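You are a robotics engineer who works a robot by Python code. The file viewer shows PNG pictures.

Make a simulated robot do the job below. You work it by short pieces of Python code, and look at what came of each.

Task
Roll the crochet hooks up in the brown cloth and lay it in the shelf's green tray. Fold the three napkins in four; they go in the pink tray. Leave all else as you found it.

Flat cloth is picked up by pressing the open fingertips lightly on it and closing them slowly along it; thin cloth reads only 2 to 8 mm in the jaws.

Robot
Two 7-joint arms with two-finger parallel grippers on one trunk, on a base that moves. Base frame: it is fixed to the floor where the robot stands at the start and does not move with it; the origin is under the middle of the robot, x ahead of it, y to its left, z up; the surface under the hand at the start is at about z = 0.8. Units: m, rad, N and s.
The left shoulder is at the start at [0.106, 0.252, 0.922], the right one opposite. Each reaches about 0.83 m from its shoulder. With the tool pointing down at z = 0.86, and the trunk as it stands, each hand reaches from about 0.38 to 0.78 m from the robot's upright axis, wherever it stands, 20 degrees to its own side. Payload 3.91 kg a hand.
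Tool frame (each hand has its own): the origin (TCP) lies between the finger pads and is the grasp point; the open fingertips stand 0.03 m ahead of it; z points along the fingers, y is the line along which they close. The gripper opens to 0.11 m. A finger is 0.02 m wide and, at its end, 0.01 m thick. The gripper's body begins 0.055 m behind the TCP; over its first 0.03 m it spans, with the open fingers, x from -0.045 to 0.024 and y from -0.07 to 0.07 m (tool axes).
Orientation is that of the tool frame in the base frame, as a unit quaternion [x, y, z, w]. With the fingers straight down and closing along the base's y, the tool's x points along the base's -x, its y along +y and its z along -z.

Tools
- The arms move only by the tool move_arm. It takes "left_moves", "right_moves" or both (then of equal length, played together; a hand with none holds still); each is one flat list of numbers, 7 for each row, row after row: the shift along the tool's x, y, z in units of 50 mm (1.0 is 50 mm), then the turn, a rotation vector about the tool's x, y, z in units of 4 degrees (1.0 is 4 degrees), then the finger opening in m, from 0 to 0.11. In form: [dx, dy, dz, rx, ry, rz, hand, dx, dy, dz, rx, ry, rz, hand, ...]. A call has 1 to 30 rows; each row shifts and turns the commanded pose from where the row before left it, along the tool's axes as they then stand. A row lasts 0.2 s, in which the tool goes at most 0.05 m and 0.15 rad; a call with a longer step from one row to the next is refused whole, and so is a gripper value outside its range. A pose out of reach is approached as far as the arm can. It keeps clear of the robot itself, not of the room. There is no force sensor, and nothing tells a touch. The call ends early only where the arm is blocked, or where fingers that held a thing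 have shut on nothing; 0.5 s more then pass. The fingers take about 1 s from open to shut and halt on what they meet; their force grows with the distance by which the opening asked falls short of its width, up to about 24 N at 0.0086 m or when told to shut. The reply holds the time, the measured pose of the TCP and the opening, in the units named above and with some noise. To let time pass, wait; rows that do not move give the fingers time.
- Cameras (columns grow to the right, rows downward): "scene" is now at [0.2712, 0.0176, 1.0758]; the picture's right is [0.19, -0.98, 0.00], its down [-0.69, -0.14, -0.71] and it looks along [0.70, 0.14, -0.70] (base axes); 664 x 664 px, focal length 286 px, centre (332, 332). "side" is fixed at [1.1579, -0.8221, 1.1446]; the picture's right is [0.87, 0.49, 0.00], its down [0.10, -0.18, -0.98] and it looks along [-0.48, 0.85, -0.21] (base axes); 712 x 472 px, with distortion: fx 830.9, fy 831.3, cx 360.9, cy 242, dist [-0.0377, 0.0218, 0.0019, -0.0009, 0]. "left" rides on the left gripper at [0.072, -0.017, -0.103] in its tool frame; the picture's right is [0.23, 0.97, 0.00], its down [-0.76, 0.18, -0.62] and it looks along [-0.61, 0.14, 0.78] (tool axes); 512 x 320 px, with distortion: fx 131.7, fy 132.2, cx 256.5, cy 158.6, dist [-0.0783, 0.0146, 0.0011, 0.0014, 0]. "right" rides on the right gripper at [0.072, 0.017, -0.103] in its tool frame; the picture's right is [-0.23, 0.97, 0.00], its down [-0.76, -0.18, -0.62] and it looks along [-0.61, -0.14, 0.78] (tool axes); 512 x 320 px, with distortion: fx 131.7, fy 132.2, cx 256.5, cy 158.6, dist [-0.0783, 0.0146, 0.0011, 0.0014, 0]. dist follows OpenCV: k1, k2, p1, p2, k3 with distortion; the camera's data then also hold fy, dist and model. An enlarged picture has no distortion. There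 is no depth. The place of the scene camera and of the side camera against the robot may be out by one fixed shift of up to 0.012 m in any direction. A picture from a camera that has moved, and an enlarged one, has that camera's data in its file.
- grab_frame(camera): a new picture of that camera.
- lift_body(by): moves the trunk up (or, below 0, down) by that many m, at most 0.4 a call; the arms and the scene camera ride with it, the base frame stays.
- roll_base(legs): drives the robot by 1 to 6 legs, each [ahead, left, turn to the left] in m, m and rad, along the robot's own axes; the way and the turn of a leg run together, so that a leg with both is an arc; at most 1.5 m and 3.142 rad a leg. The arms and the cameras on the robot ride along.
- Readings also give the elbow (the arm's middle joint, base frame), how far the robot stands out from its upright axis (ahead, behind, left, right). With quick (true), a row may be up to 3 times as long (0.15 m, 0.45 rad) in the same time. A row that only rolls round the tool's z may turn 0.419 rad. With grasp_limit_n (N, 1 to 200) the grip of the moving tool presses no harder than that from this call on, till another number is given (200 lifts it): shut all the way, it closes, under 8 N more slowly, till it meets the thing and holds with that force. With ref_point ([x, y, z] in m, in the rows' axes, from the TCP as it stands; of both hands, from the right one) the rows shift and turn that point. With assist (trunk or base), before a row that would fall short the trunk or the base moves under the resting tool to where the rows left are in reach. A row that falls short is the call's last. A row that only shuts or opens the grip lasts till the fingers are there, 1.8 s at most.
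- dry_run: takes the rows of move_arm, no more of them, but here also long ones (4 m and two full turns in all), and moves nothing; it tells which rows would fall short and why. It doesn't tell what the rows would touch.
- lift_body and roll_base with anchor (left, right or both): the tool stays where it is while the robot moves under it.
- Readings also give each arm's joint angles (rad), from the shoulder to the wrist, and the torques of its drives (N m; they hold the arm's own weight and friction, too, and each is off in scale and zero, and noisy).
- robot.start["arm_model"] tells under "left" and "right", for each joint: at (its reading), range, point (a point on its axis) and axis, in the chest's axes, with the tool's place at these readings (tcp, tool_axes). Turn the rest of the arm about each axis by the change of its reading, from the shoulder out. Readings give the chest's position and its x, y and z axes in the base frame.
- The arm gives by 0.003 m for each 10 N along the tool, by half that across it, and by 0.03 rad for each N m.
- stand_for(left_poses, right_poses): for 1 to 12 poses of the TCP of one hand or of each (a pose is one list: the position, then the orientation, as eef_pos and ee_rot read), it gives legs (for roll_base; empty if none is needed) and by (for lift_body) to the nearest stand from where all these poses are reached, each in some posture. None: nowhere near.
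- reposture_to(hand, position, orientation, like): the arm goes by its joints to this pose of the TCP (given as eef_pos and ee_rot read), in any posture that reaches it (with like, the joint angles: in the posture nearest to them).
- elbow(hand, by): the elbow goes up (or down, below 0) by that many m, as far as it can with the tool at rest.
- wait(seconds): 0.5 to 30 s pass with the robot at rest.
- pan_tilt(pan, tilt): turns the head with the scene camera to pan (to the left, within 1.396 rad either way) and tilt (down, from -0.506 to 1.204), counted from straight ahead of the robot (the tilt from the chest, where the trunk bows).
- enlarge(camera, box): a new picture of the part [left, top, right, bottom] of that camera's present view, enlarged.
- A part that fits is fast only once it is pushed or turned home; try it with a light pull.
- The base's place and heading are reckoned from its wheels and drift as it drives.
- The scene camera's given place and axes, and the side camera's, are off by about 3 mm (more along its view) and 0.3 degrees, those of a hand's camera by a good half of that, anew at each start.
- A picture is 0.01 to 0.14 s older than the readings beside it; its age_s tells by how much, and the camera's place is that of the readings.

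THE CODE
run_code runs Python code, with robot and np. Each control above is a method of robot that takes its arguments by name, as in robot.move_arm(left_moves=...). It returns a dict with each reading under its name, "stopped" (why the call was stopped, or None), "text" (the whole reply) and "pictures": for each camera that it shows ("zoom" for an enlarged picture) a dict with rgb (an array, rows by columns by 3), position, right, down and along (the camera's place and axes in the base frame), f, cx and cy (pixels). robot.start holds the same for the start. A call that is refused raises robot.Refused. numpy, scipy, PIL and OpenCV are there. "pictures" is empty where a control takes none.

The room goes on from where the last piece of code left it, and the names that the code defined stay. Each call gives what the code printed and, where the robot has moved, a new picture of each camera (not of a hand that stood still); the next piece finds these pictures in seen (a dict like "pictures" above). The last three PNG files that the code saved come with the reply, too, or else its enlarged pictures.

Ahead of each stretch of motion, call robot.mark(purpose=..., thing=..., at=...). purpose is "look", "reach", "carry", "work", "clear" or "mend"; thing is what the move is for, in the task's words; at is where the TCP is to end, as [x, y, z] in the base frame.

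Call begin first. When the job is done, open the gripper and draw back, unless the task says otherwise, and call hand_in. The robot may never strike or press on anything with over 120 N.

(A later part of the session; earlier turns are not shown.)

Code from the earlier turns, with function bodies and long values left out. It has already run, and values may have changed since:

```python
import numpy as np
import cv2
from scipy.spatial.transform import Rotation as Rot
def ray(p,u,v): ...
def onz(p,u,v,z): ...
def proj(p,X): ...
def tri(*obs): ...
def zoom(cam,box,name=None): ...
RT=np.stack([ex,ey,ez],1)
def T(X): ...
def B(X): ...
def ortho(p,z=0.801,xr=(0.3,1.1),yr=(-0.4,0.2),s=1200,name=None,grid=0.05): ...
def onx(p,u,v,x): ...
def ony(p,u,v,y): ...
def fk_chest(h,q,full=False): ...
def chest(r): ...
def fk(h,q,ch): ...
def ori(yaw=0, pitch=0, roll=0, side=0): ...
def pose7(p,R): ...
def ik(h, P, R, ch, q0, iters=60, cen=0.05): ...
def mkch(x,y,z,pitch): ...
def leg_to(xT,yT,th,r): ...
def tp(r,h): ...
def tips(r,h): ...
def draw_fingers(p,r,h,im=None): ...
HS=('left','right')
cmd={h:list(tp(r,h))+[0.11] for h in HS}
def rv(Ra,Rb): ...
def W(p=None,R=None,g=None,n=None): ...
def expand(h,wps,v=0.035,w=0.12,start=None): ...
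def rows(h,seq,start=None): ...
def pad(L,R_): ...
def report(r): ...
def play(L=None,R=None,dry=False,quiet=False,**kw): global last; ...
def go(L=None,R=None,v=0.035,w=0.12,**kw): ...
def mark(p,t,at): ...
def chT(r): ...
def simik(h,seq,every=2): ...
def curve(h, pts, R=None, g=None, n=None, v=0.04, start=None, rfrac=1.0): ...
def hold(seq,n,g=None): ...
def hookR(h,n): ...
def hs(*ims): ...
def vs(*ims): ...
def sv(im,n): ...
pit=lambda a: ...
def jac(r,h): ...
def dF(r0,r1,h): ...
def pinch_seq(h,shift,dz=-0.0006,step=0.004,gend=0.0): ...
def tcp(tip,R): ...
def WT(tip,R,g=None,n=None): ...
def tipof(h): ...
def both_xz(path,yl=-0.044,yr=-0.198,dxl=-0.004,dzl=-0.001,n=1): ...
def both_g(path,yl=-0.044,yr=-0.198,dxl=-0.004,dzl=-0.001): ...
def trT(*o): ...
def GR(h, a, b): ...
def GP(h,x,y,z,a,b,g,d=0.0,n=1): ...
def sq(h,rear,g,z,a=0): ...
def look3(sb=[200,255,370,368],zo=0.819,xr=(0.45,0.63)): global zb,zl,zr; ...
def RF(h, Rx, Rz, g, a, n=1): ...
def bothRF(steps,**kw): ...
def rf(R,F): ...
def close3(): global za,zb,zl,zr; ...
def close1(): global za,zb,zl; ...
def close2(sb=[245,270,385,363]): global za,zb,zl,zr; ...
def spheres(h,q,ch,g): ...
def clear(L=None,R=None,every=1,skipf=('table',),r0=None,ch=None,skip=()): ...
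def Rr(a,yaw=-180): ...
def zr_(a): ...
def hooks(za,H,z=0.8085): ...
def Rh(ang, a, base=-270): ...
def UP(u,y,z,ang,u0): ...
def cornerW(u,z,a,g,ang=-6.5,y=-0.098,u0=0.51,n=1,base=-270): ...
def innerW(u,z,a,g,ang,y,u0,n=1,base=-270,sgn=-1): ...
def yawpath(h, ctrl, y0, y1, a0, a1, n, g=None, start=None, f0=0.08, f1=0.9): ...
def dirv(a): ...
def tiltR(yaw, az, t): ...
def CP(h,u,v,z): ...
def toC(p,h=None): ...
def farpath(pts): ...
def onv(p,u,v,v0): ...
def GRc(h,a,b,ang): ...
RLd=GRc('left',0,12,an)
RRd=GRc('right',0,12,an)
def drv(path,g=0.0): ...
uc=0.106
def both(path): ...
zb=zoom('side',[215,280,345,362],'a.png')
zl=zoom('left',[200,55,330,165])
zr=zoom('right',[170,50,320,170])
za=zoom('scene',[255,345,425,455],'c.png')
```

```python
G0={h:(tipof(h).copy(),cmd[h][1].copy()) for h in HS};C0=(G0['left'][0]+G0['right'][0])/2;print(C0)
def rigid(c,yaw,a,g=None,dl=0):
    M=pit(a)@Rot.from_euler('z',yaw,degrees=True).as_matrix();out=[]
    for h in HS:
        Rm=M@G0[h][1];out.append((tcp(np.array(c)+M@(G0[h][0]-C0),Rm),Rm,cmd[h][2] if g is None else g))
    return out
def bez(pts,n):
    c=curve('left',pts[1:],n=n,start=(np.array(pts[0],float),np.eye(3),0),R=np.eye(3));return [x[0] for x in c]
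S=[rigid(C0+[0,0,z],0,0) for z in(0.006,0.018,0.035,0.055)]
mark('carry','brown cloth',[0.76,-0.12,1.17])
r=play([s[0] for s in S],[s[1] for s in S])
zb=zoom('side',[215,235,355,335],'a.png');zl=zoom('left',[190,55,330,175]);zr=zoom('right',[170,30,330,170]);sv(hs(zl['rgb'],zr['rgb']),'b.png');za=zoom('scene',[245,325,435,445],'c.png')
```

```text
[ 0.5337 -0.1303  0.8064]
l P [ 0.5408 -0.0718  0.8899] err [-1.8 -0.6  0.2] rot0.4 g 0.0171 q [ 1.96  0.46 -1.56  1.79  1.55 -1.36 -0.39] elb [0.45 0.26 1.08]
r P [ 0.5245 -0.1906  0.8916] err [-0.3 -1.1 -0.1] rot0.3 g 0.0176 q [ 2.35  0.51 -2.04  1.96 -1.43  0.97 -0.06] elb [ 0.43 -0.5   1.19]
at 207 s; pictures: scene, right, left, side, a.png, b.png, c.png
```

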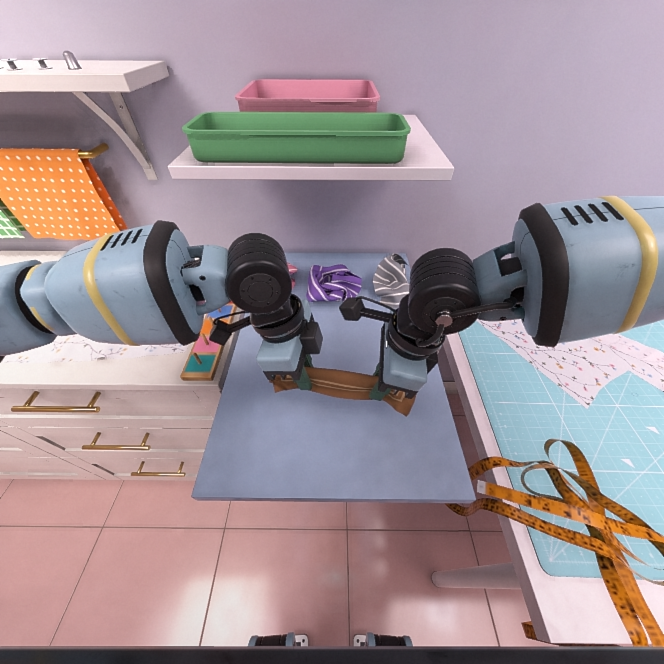

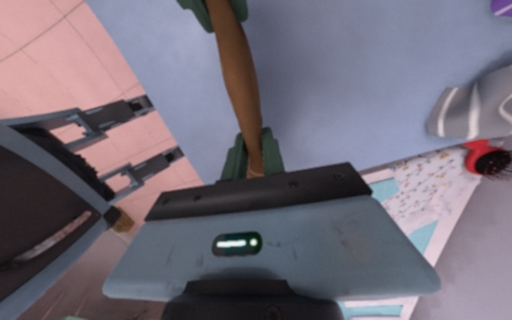

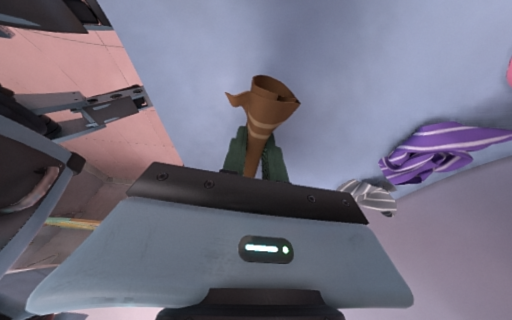

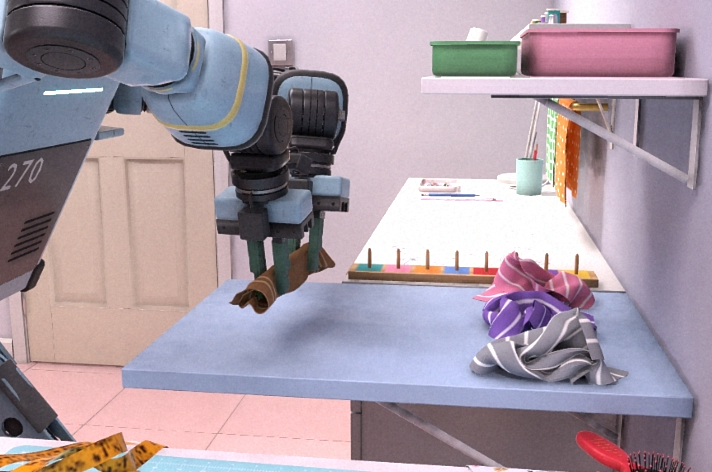

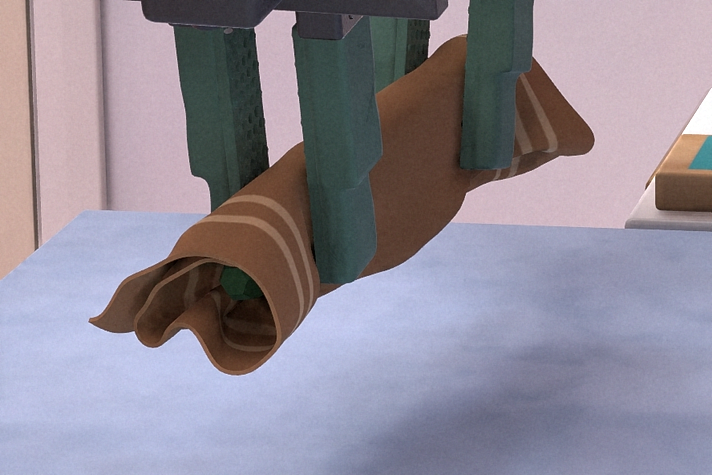

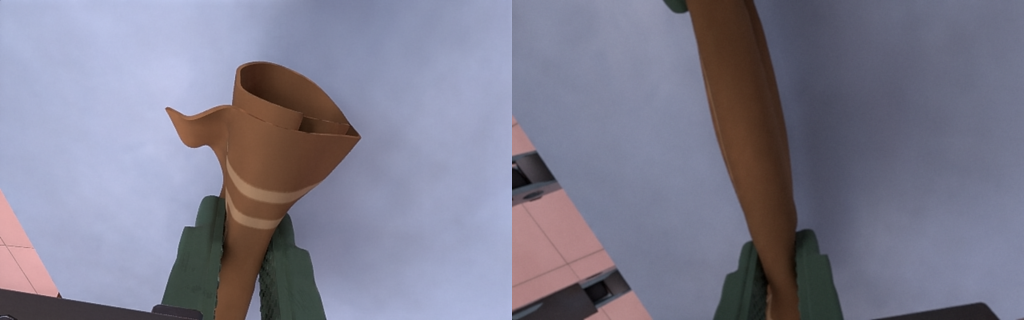

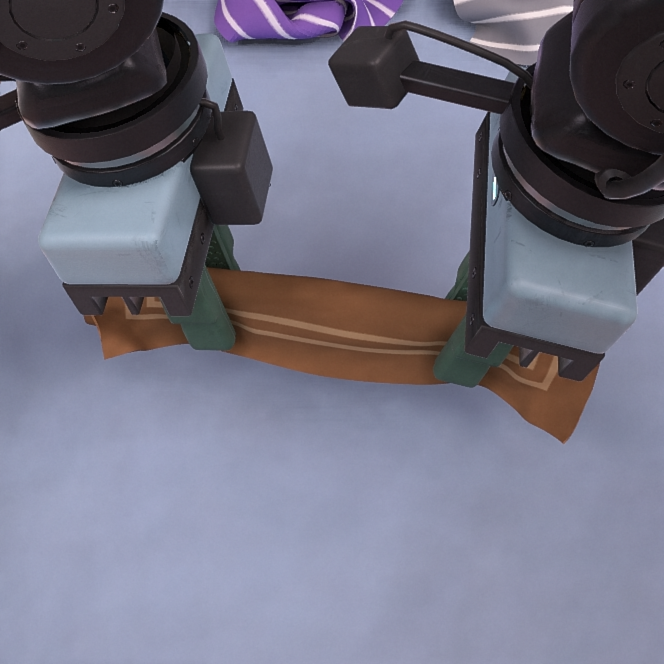

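```python
def carry(ctrl,n,y0,y1,a0,a1,f=0.8):
    P=bez(ctrl,n);S=[]
    for i,p in enumerate(P):
        s=min(1,(i+1)/n/f);s=0.5*s+0.5*(3*s*s-2*s**3);S.append(rigid(p,y0+(y1-y0)*s,a0+(a1-a0)*s))
    return [s[0] for s in S],[s[1] for s in S]
L,R=carry([C0+[0,0,0.055],[0.57,-0.11,1.0],[0.62,-0.07,1.30],[0.765,-0.066,1.225]],20,0,8.3,0,38)
print(np.round([l[0] for l in L],3));print(clear(L,R))
fin=rigid([0.78,-0.066,1.15],8.3,38)
play(L+[fin[0]],R+[fin[1]],dry=True)
```

```text
[[ 0.546 -0.069  0.905]
 [ 0.549 -0.066  0.924]
 [ 0.552 -0.063  0.944]
 [ 0.556 -0.06   0.967]
 [ 0.56  -0.056  0.991]
 [ 0.564 -0.053  1.016]
 [ 0.569 -0.049  1.043]
 [ 0.575 -0.045  1.069]
 [ 0.581 -0.041  1.096]
 [ 0.589 -0.037  1.123]
 [ 0.598 -0.032  1.15 ]
 [ 0.608 -0.028  1.175]
 [ 0.62  -0.024  1.199]
 [ 0.635 -0.02   1.221]
 [ 0.652 -0.016  1.239]
 [ 0.672 -0.012  1.252]
 [ 0.694 -0.01   1.259]
 [ 0.715 -0.008  1.259]
 [ 0.733 -0.007  1.254]
 [ 0.748 -0.006  1.248]]
{'arms': (np.float64(0.022), 0, 'box', 'cam')} jointmargin {'left': np.float64(0.47), 'right': np.float64(0.45)}
{'left': array([ 2.4237,  0.3166, -1.2728,  1.0935,  1.381 , -1.4683, -0.8524]), 'right': array([ 2.4794,  0.0927, -1.3516,  0.9194, -1.7412,  1.4227, -0.7792])}
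21 rows: every row is in reach
at 207 s; pictures: scene, side
```

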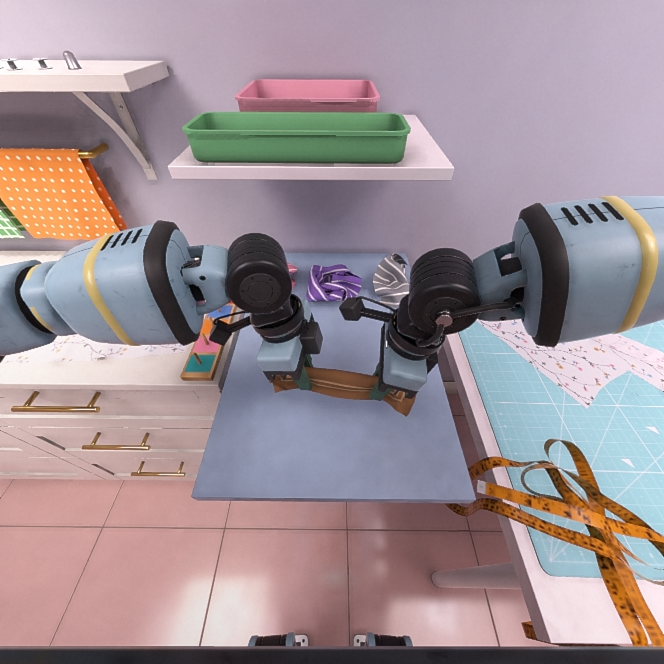

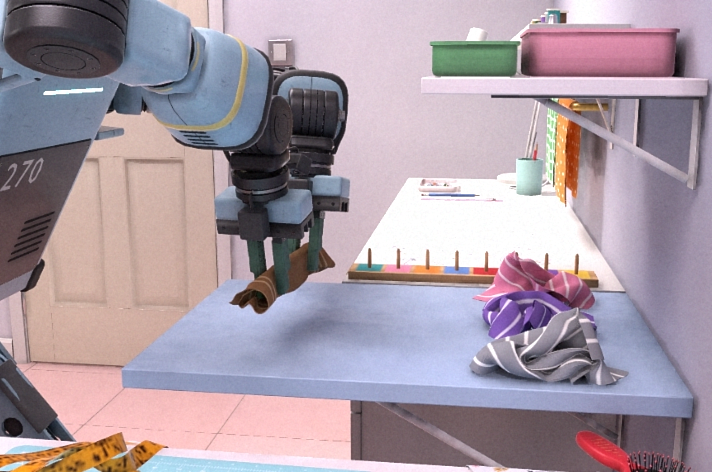

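```python
r=play(L,R)
zb=zoom('side',[370,0,590,110],'a.png');za=zoom('scene',[170,20,440,190],'c.png');zl=zoom('left',[120,0,400,185]);zr=zoom('right',[110,0,390,185]);sv(hs(zl['rgb'],zr['rgb']),'b.png')
```

```text
l P [ 0.7471 -0.0066  1.2475] err [-0.7 -0.4 -0. ] rot0.2 g 0.0171 q [ 2.45  0.32 -1.33  1.1   1.42 -1.44 -0.84] elb [0.43 0.22 1.25]
r P [ 0.7465 -0.1255  1.2481] err [ 0.4  0.3 -0.6] rot0.3 g 0.0174 q [ 2.6   0.1  -1.63  0.92 -1.48  1.29 -0.78] elb [ 0.43 -0.37  1.29]
at 212 s; pictures: scene, right, left, side, a.png, c.png, b.png
```

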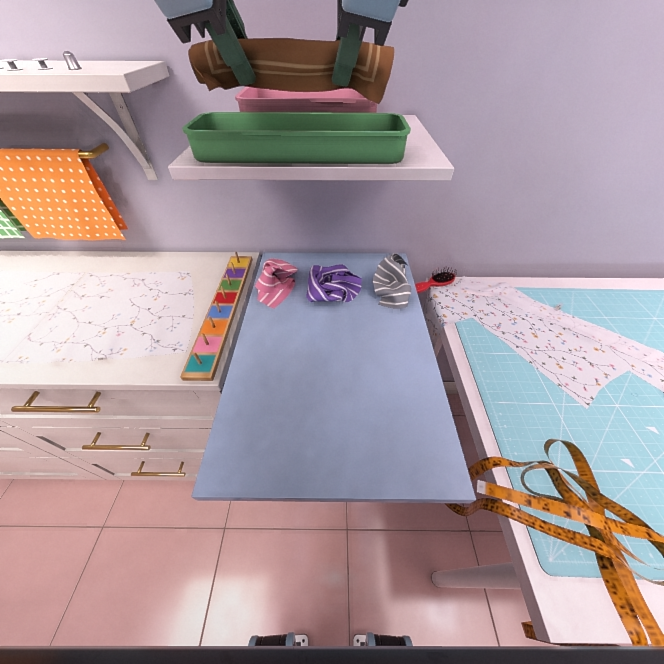

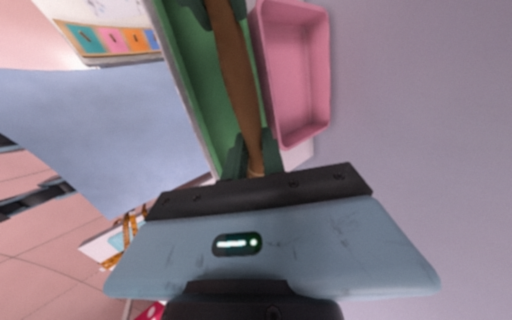

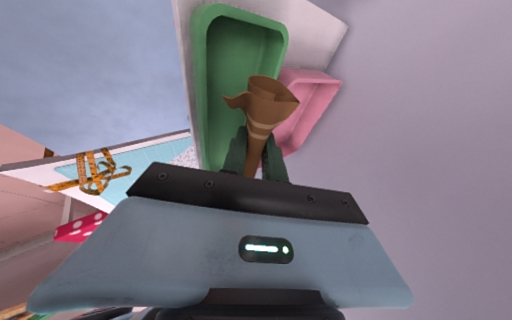

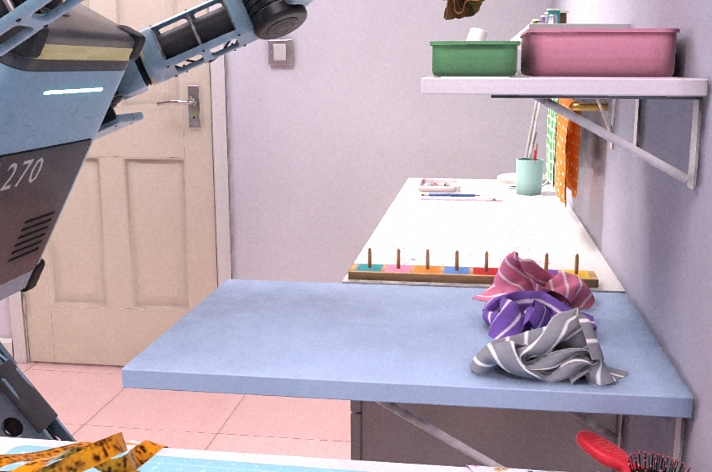

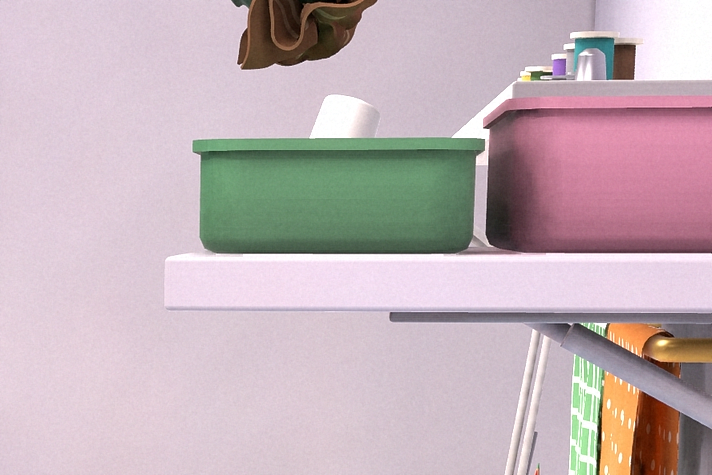

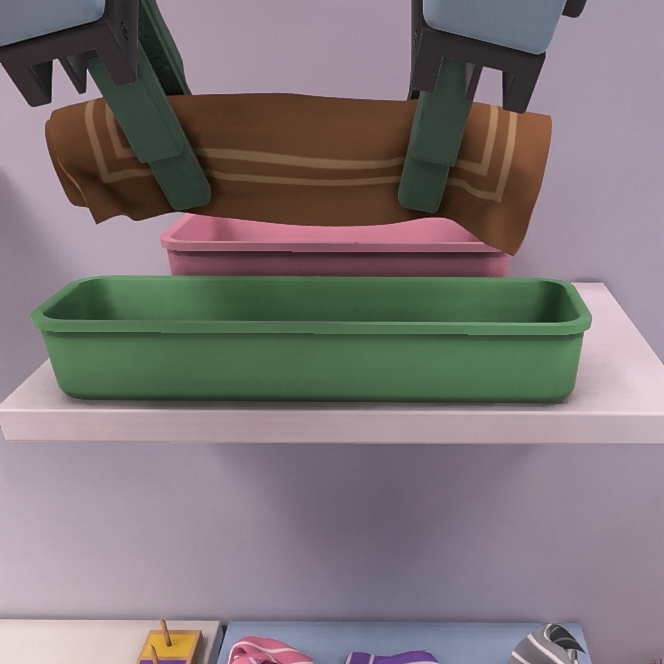

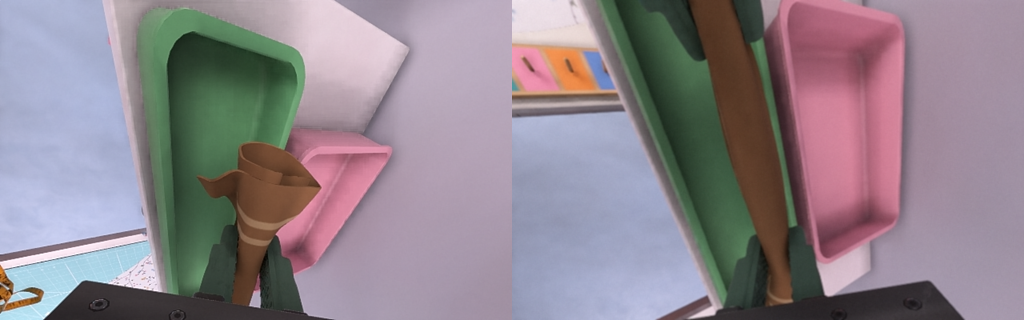

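```python
sv(hs(ortho(zl,z=1.173,xr=(0.69,0.86),yr=(-0.08,0.12),s=3000,grid=0.01),ortho(zr,z=1.174,xr=(0.69,0.86),yr=(-0.2,0.0),s=3000,grid=0.01)),'a.png')
sv(hs(ortho(zr,z=1.19,xr=(0.8,1.02),yr=(-0.22,0.08),s=2000,grid=0.02),ortho(zr,z=1.138,xr=(0.8,1.02),yr=(-0.22,0.08),s=2000,grid=0.02)),'b.png')
print('tray ends',T(onz(za,30,316,1.173)),T(onz(za,592,318,1.173)),'near rim',T(onz(za,310,322,1.173)),'far rim',T(onz(za,310,277,1.173)))
print('roll ends',T(onx(za,45,125,0)) if 0 else '',trT((za,515,255),(zb,239,68)))
def onxT(p,u,v,x):
    o,d=ray(p,u,v);o=T(o);d=RT.T@d;return o+d*(x-o[0])/d[0]
def onyT(p,u,v,y):
    o,d=ray(p,u,v);o=T(o);d=RT.T@d;return o+d*(y-o[1])/d[1]
print(onxT(za,45,125,0.745),onxT(za,551,120,0.745),'fingers',onxT(za,192,208,0.745),onxT(za,420,210,0.745))
```

```text
tray ends [0.7256 0.0857 1.173 ] [ 0.7232 -0.2137  1.173 ] near rim [ 0.7151 -0.0648  1.173 ] far rim [ 0.8113 -0.0563  1.173 ]
roll ends  (array([ 0.7328, -0.1708,  1.1988]), [0.001, 0.001])
[0.745  0.0572 1.2445] [ 0.745  -0.1831  1.2463] fingers [ 0.745  -0.0061  1.2144] [ 0.745  -0.1219  1.2137]
at 212 s; pictures: a.png, b.png
```

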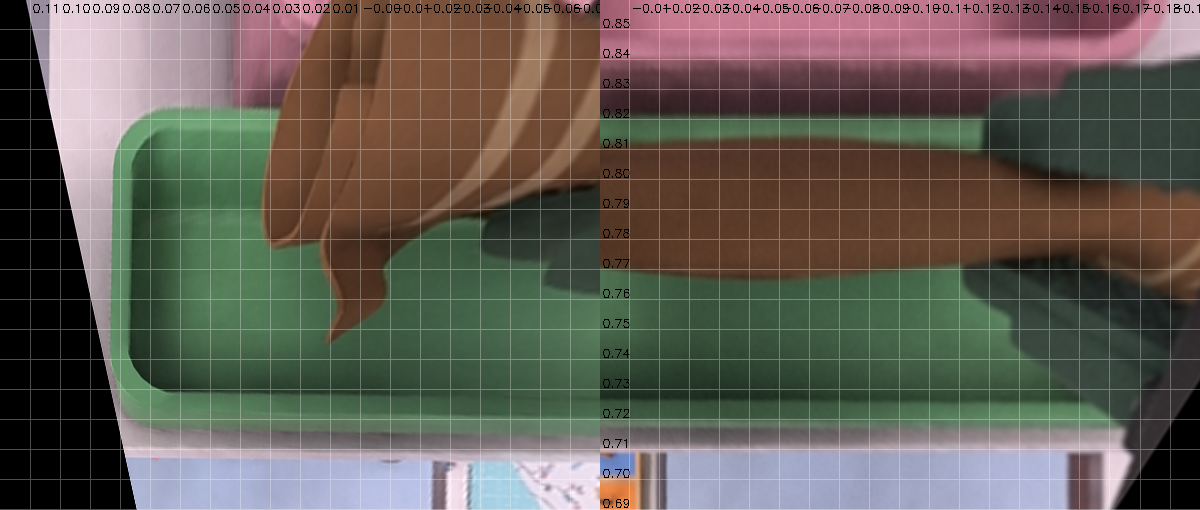

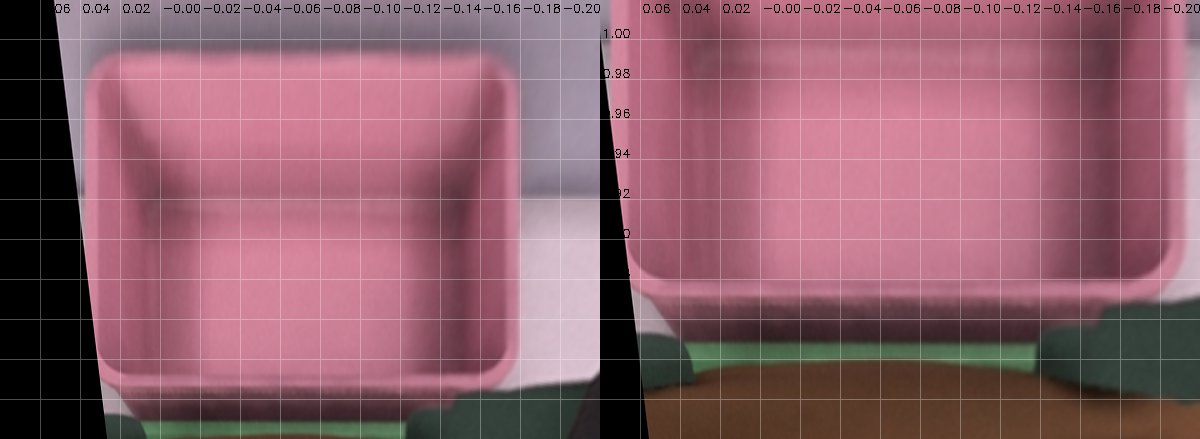

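```python
print(r['text'][-900:])
mark('carry','brown cloth',cmd['right'][0])
r=robot.roll_base(legs=[[0.10,0,0]],anchor='both');last=r
print(r['stopped'],r['robot x, y, heading']);report(r);print(chT(r))
```

```text
]
left_grip_width: 0.0171
left_joint angles: [2.449, 0.325, -1.326, 1.1, 1.421, -1.443, -0.84]
left_joint torques: [19.8, 1.71, 6.48, -0.59, -0.55, 0.43, -0.1]
left_elbow: [0.3231, 0.3631, 1.2469]
right_eef_pos: [0.74, 0.1596, 1.2481]
right_ee_rot: [0.498, 0.799, 0.323, 0.099]
right_grip_width: 0.0174
right_joint angles: [2.601, 0.105, -1.627, 0.922, -1.482, 1.288, -0.777]
right_joint torques: [19.4, 3.21, 7.58, -1.53, -0.77, -0.52, 0.03]
right_elbow: [0.5329, -0.1848, 1.2869]
left joints allow a turn about the tool's z of: [2.094, -3.84]
right joints allow a turn about the tool's z of: [3.84, -2.094]
trunk travel left (down, up): [-0.383, 0.132]
robot x, y, heading: [0.1113, -0.0794, 0.381]
stands out: [0.71, 0.3, 0.41, 0.33]
chest position: [0.1537, -0.0611, 1.1279]
chest axes: [[0.8161, 0.3288, -0.4752], [-0.3737, 0.9275, -0.0001], [0.4407, 0.1776, 0.8799]]
head pan, tilt: [0.0, 0.85]
None [0.1973, -0.0426, 0.39]
l P [ 0.7466 -0.006   1.2476] err [-1.2  0.3  0.1] rot0.2 g 0.0171 q [ 2.48  0.51 -1.3   1.58  1.47 -1.54 -0.55] elb [0.51 0.28 1.25]
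r P [ 0.7462 -0.1254  1.2481] err [ 0.1  0.4 -0.6] rot0.2 g 0.0174 q [ 2.72  0.3  -1.63  1.44 -1.48  1.32 -0.44] elb [ 0.5  -0.43  1.32]
(array([ 0.2199, -0.113 ,  1.1281]), array([[ 0.88  , -0.0045,  0.4749],
       [ 0.004 ,  1.    ,  0.0022],
       [-0.4749, -0.0001,  0.88  ]]))
at 215 s; pictures: scene, side
```

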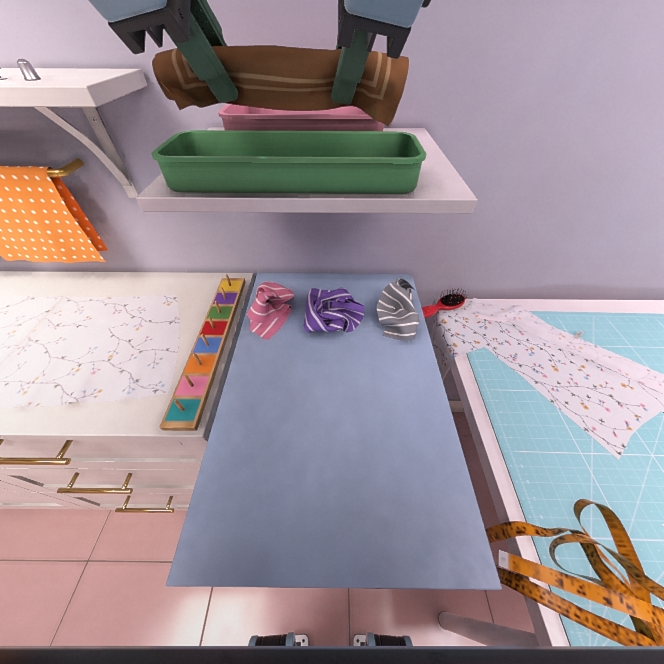

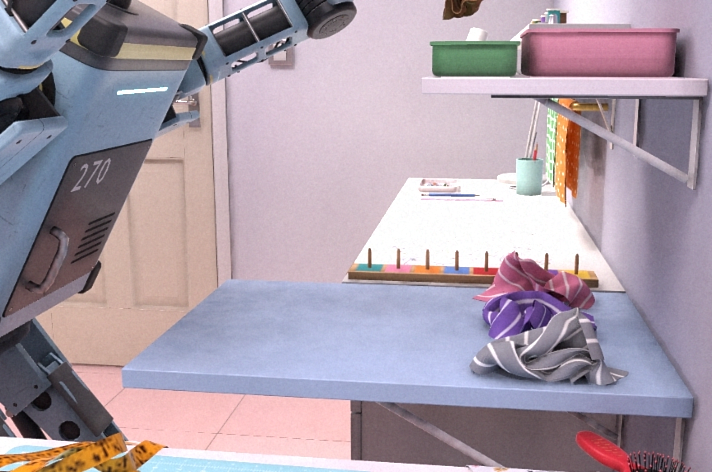

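```python
zl=zoom('left',[120,0,400,185]);zr=zoom('right',[110,0,390,185]);za=zoom('scene',[140,20,450,215],'c.png')
sv(hs(ortho(zl,z=1.173,xr=(0.69,0.86),yr=(-0.08,0.12),s=3000,grid=0.01),ortho(zr,z=1.174,xr=(0.69,0.86),yr=(-0.2,0.0),s=3000,grid=0.01)),'a.png')
print(seen['side']['position'],robot.start['pictures']['side']['position'])
```

```text
[ 1.1579 -0.8221  1.1446] [ 1.1579 -0.8221  1.1446]
at 215 s; pictures: c.png, a.png
```

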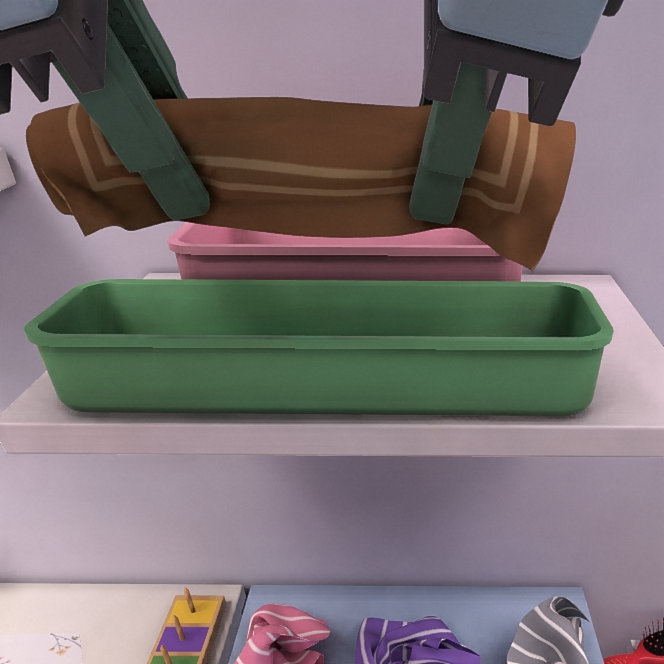

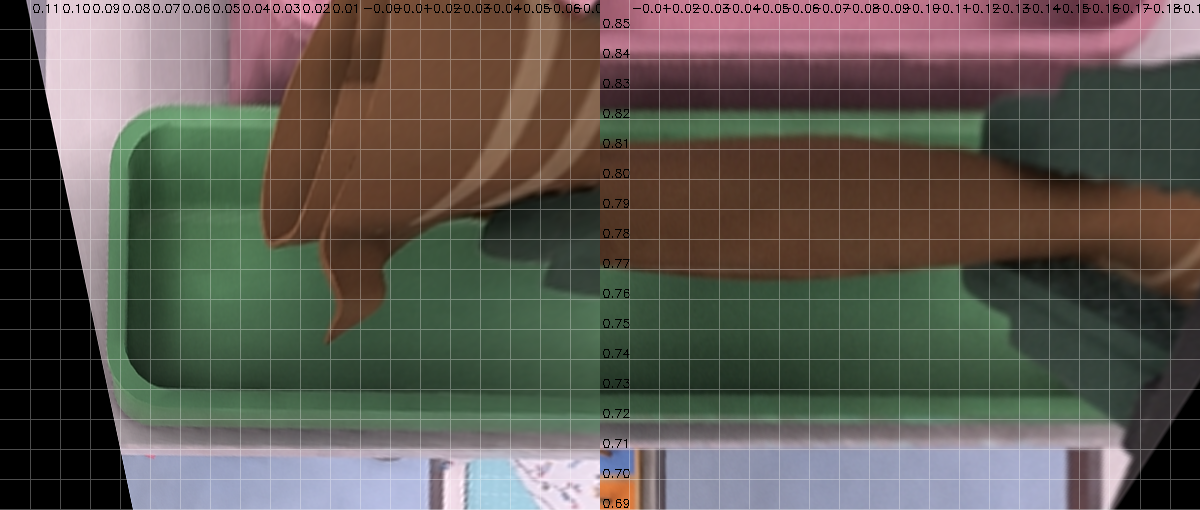

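```python
S=[rigid(p,8.3,38) for p in [(0.775,-0.066,1.219),(0.785,-0.066,1.207),(0.790,-0.066,1.192),(0.789,-0.066,1.178),(0.786,-0.066,1.166),(0.7835,-0.066,1.157),(0.783,-0.066,1.1535)]]
L=[(s[0][0]+[0.001,0,0],)+s[0][1:] for s in S];R=[s[1] for s in S]
mark('carry','brown cloth',R[-1][0])
r=play(L,R)
zl=zoom('left',[170,30,350,185]);zr=zoom('right',[150,0,350,185]);sv(hs(cv2.resize(zl['rgb'],None,fx=1.4,fy=1.4),cv2.resize(zr['rgb'],None,fx=1.4,fy=1.4)),'b.png');za=zoom('scene',[140,60,450,215],'c.png');zb=zoom('side',[390,0,550,100],'a.png')
```

```text
l P [ 0.7655 -0.0065  1.1757] err [-1.3 -0.3 -0.3] rot0.4 g 0.0171 q [ 2.35  0.55 -1.34  1.67  1.36 -1.44 -0.51] elb [0.52 0.29 1.21]
r P [ 0.764  -0.1257  1.1765] err [-0.1  0.1 -0.7] rot0.2 g 0.0174 q [ 2.62  0.32 -1.69  1.54 -1.61  1.22 -0.35] elb [ 0.52 -0.44  1.28]
at 220 s; pictures: scene, right, left, side, b.png, c.png, a.png
```

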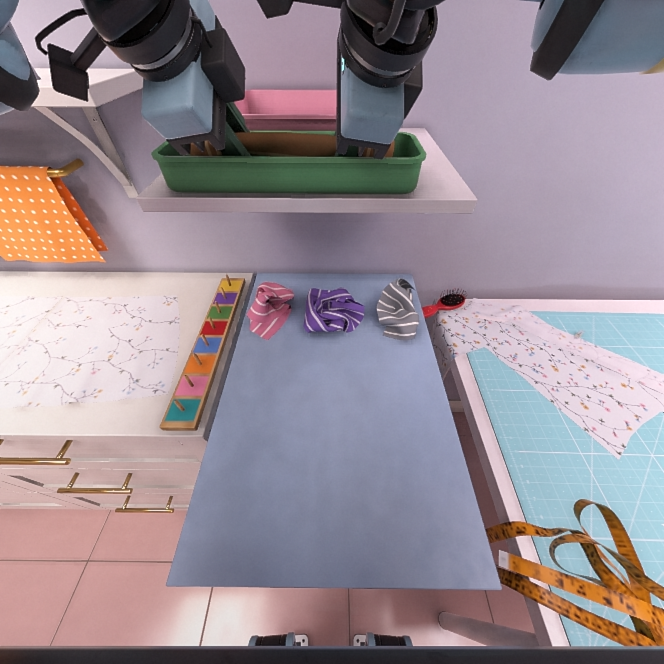

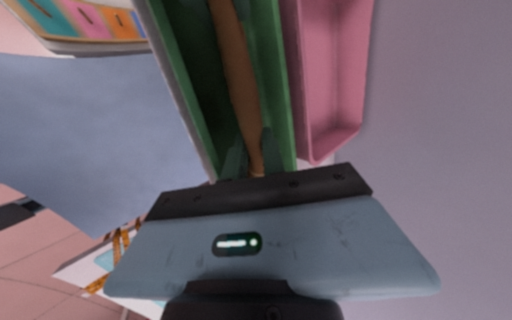

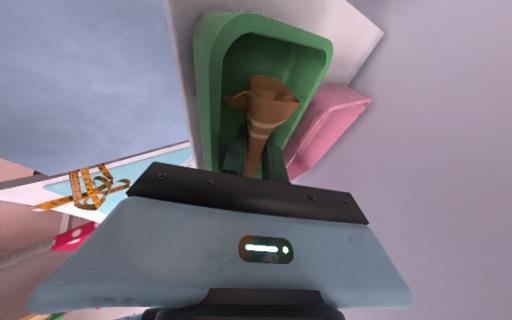

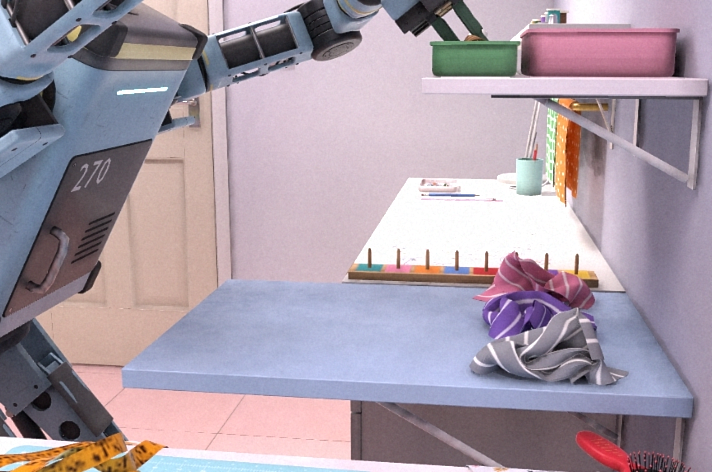

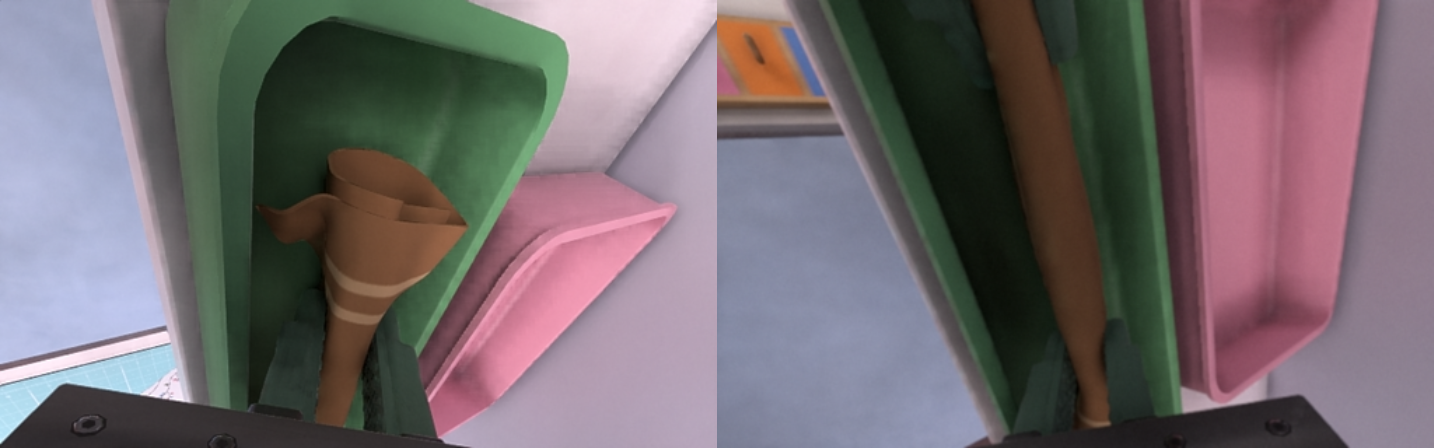

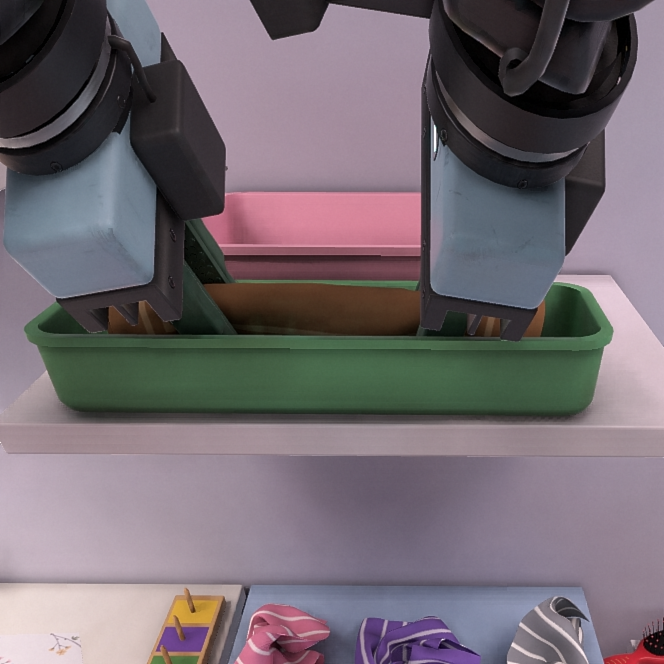

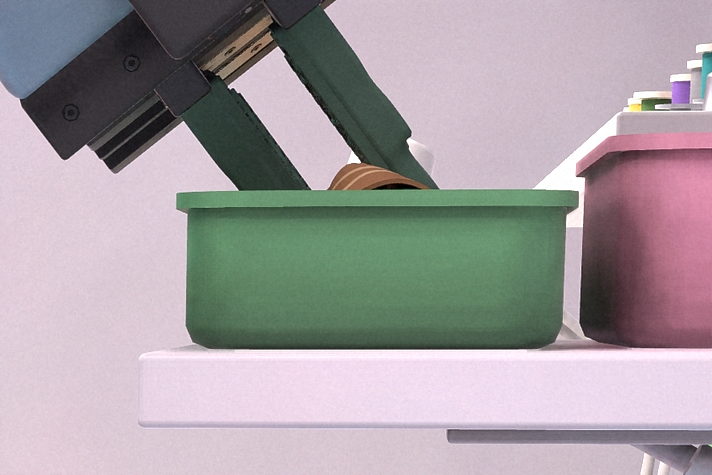

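```python
sw=[(38,None,0.783,1.151),(36,0.022,0.7825,1.152),(33,0.027,0.781,1.152),(28,0.033,0.7795,1.1515),(22,0.039,0.778,1.151),(14,0.045,0.7755,1.149),(7,0.05,0.774,1.147)]
S=[rigid((x,-0.066,z),8.3,a,g) for a,g,x,z in sw]
L=[(s[0][0]+[0.001,0,0],)+s[0][1:] for s in S];R=[s[1] for s in S]
clear(L,R,skip=('green','shelf'))
mark('clear','brown cloth',R[-1][0])
r=play(L,R,grasp_limit_n=15)
zl=zoom('left',[170,30,350,185]);zr=zoom('right',[150,0,350,185]);sv(hs(cv2.resize(zl['rgb'],None,fx=1.4,fy=1.4),cv2.resize(zr['rgb'],None,fx=1.4,fy=1.4)),'b.png');zb=zoom('side',[390,0,550,100],'a.png')
```

```text
{('left', 'pink'): (np.float64(0.01), 6, 'fing'), ('right', 'pink'): (np.float64(0.011), 6, 'fing'), 'arms': (np.float64(0.022), 0, 'box', 'cam')} jointmargin {'left': np.float64(0.3), 'right': np.float64(0.34)}
l P [ 0.7696 -0.0055  1.1757] err [-2.3  0.7  0.5] rot0.3 g 0.0498 q [ 2.37  0.33 -1.31  1.12  1.74 -1.78 -0.72] elb [0.54 0.22 1.22]
r P [ 0.7687 -0.1257  1.1783] err [-1.3  0.   1.2] rot0.4 g 0.0498 q [ 2.52  0.11 -1.58  0.94 -1.18  1.62 -0.71] elb [ 0.54 -0.37  1.26]
at 226 s; pictures: scene, right, left, side, b.png, a.png
```

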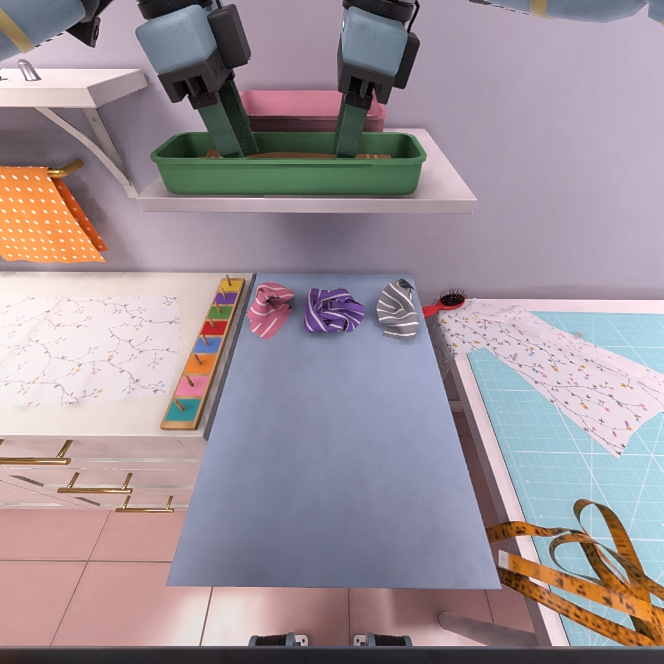

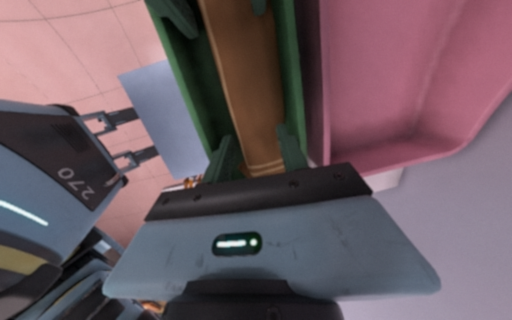

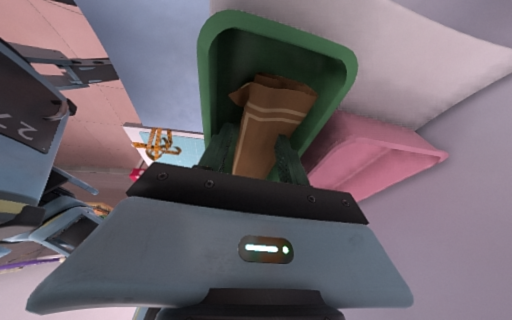

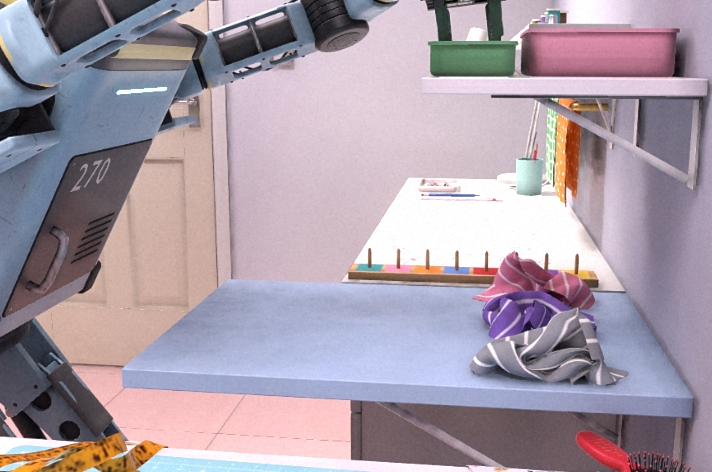

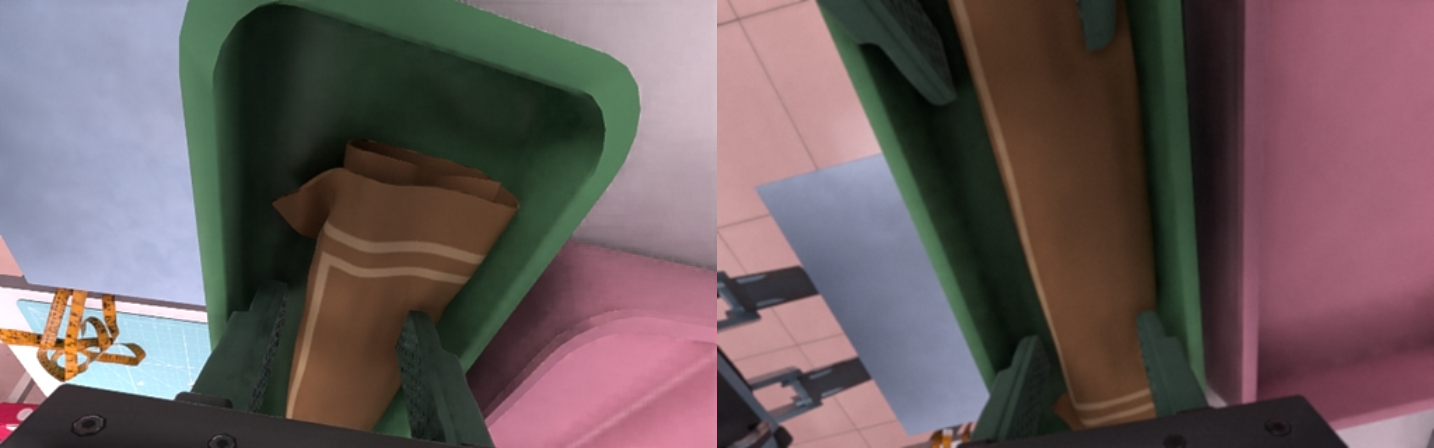

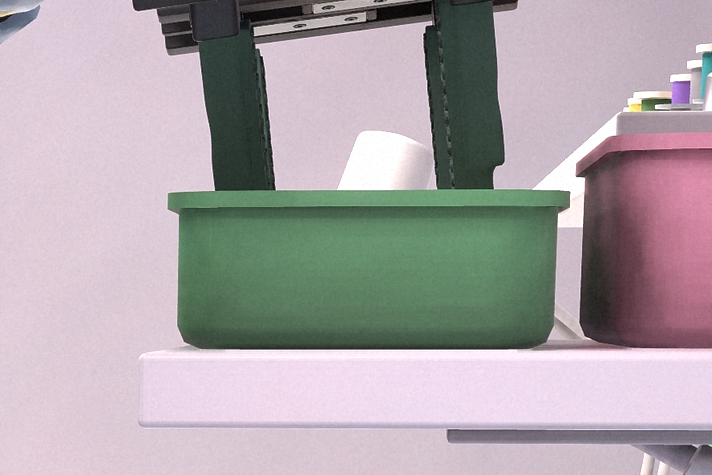

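```python
S=[rigid((x,-0.066,z),8.3,a,0.05) for a,x,z in [(7,0.7745,1.157),(8,0.774,1.175),(11,0.771,1.197),(16,0.762,1.215)]]
L=[(s[0][0]+[0.001,0,0],)+s[0][1:] for s in S];R=[s[1] for s in S]
mark('clear','brown cloth',R[-1][0])
r=play(L,R)
zl=zoom('left',[190,50,340,175]);zr=zoom('right',[170,0,330,175]);sv(cv2.resize(zl['rgb'],None,fx=1.8,fy=1.8),'a.png');sv(cv2.resize(zr['rgb'],None,fx=2,fy=2),'b.png')
sv(hs(ortho(zl,z=1.15,xr=(0.71,0.84),yr=(-0.07,0.09),s=3500,grid=0.01),ortho(zr,z=1.15,xr=(0.71,0.84),yr=(-0.2,0.0),s=3500,grid=0.01)),'c.png')
```

```text
l P [ 0.7547 -0.0059  1.2418] err [-0.8  0.3 -0.5] rot0.3 g 0.0496 q [ 2.5   0.35 -1.3   1.18  1.73 -1.76 -0.69] elb [0.53 0.23 1.26]
r P [ 0.7539 -0.1255  1.2432] err [ 0.5  0.3 -0.9] rot0.4 g 0.0496 q [ 2.66  0.14 -1.59  1.01 -1.19  1.59 -0.67] elb [ 0.52 -0.38  1.3 ]
at 228 s; pictures: scene, right, left, side, a.png, b.png, c.png
```

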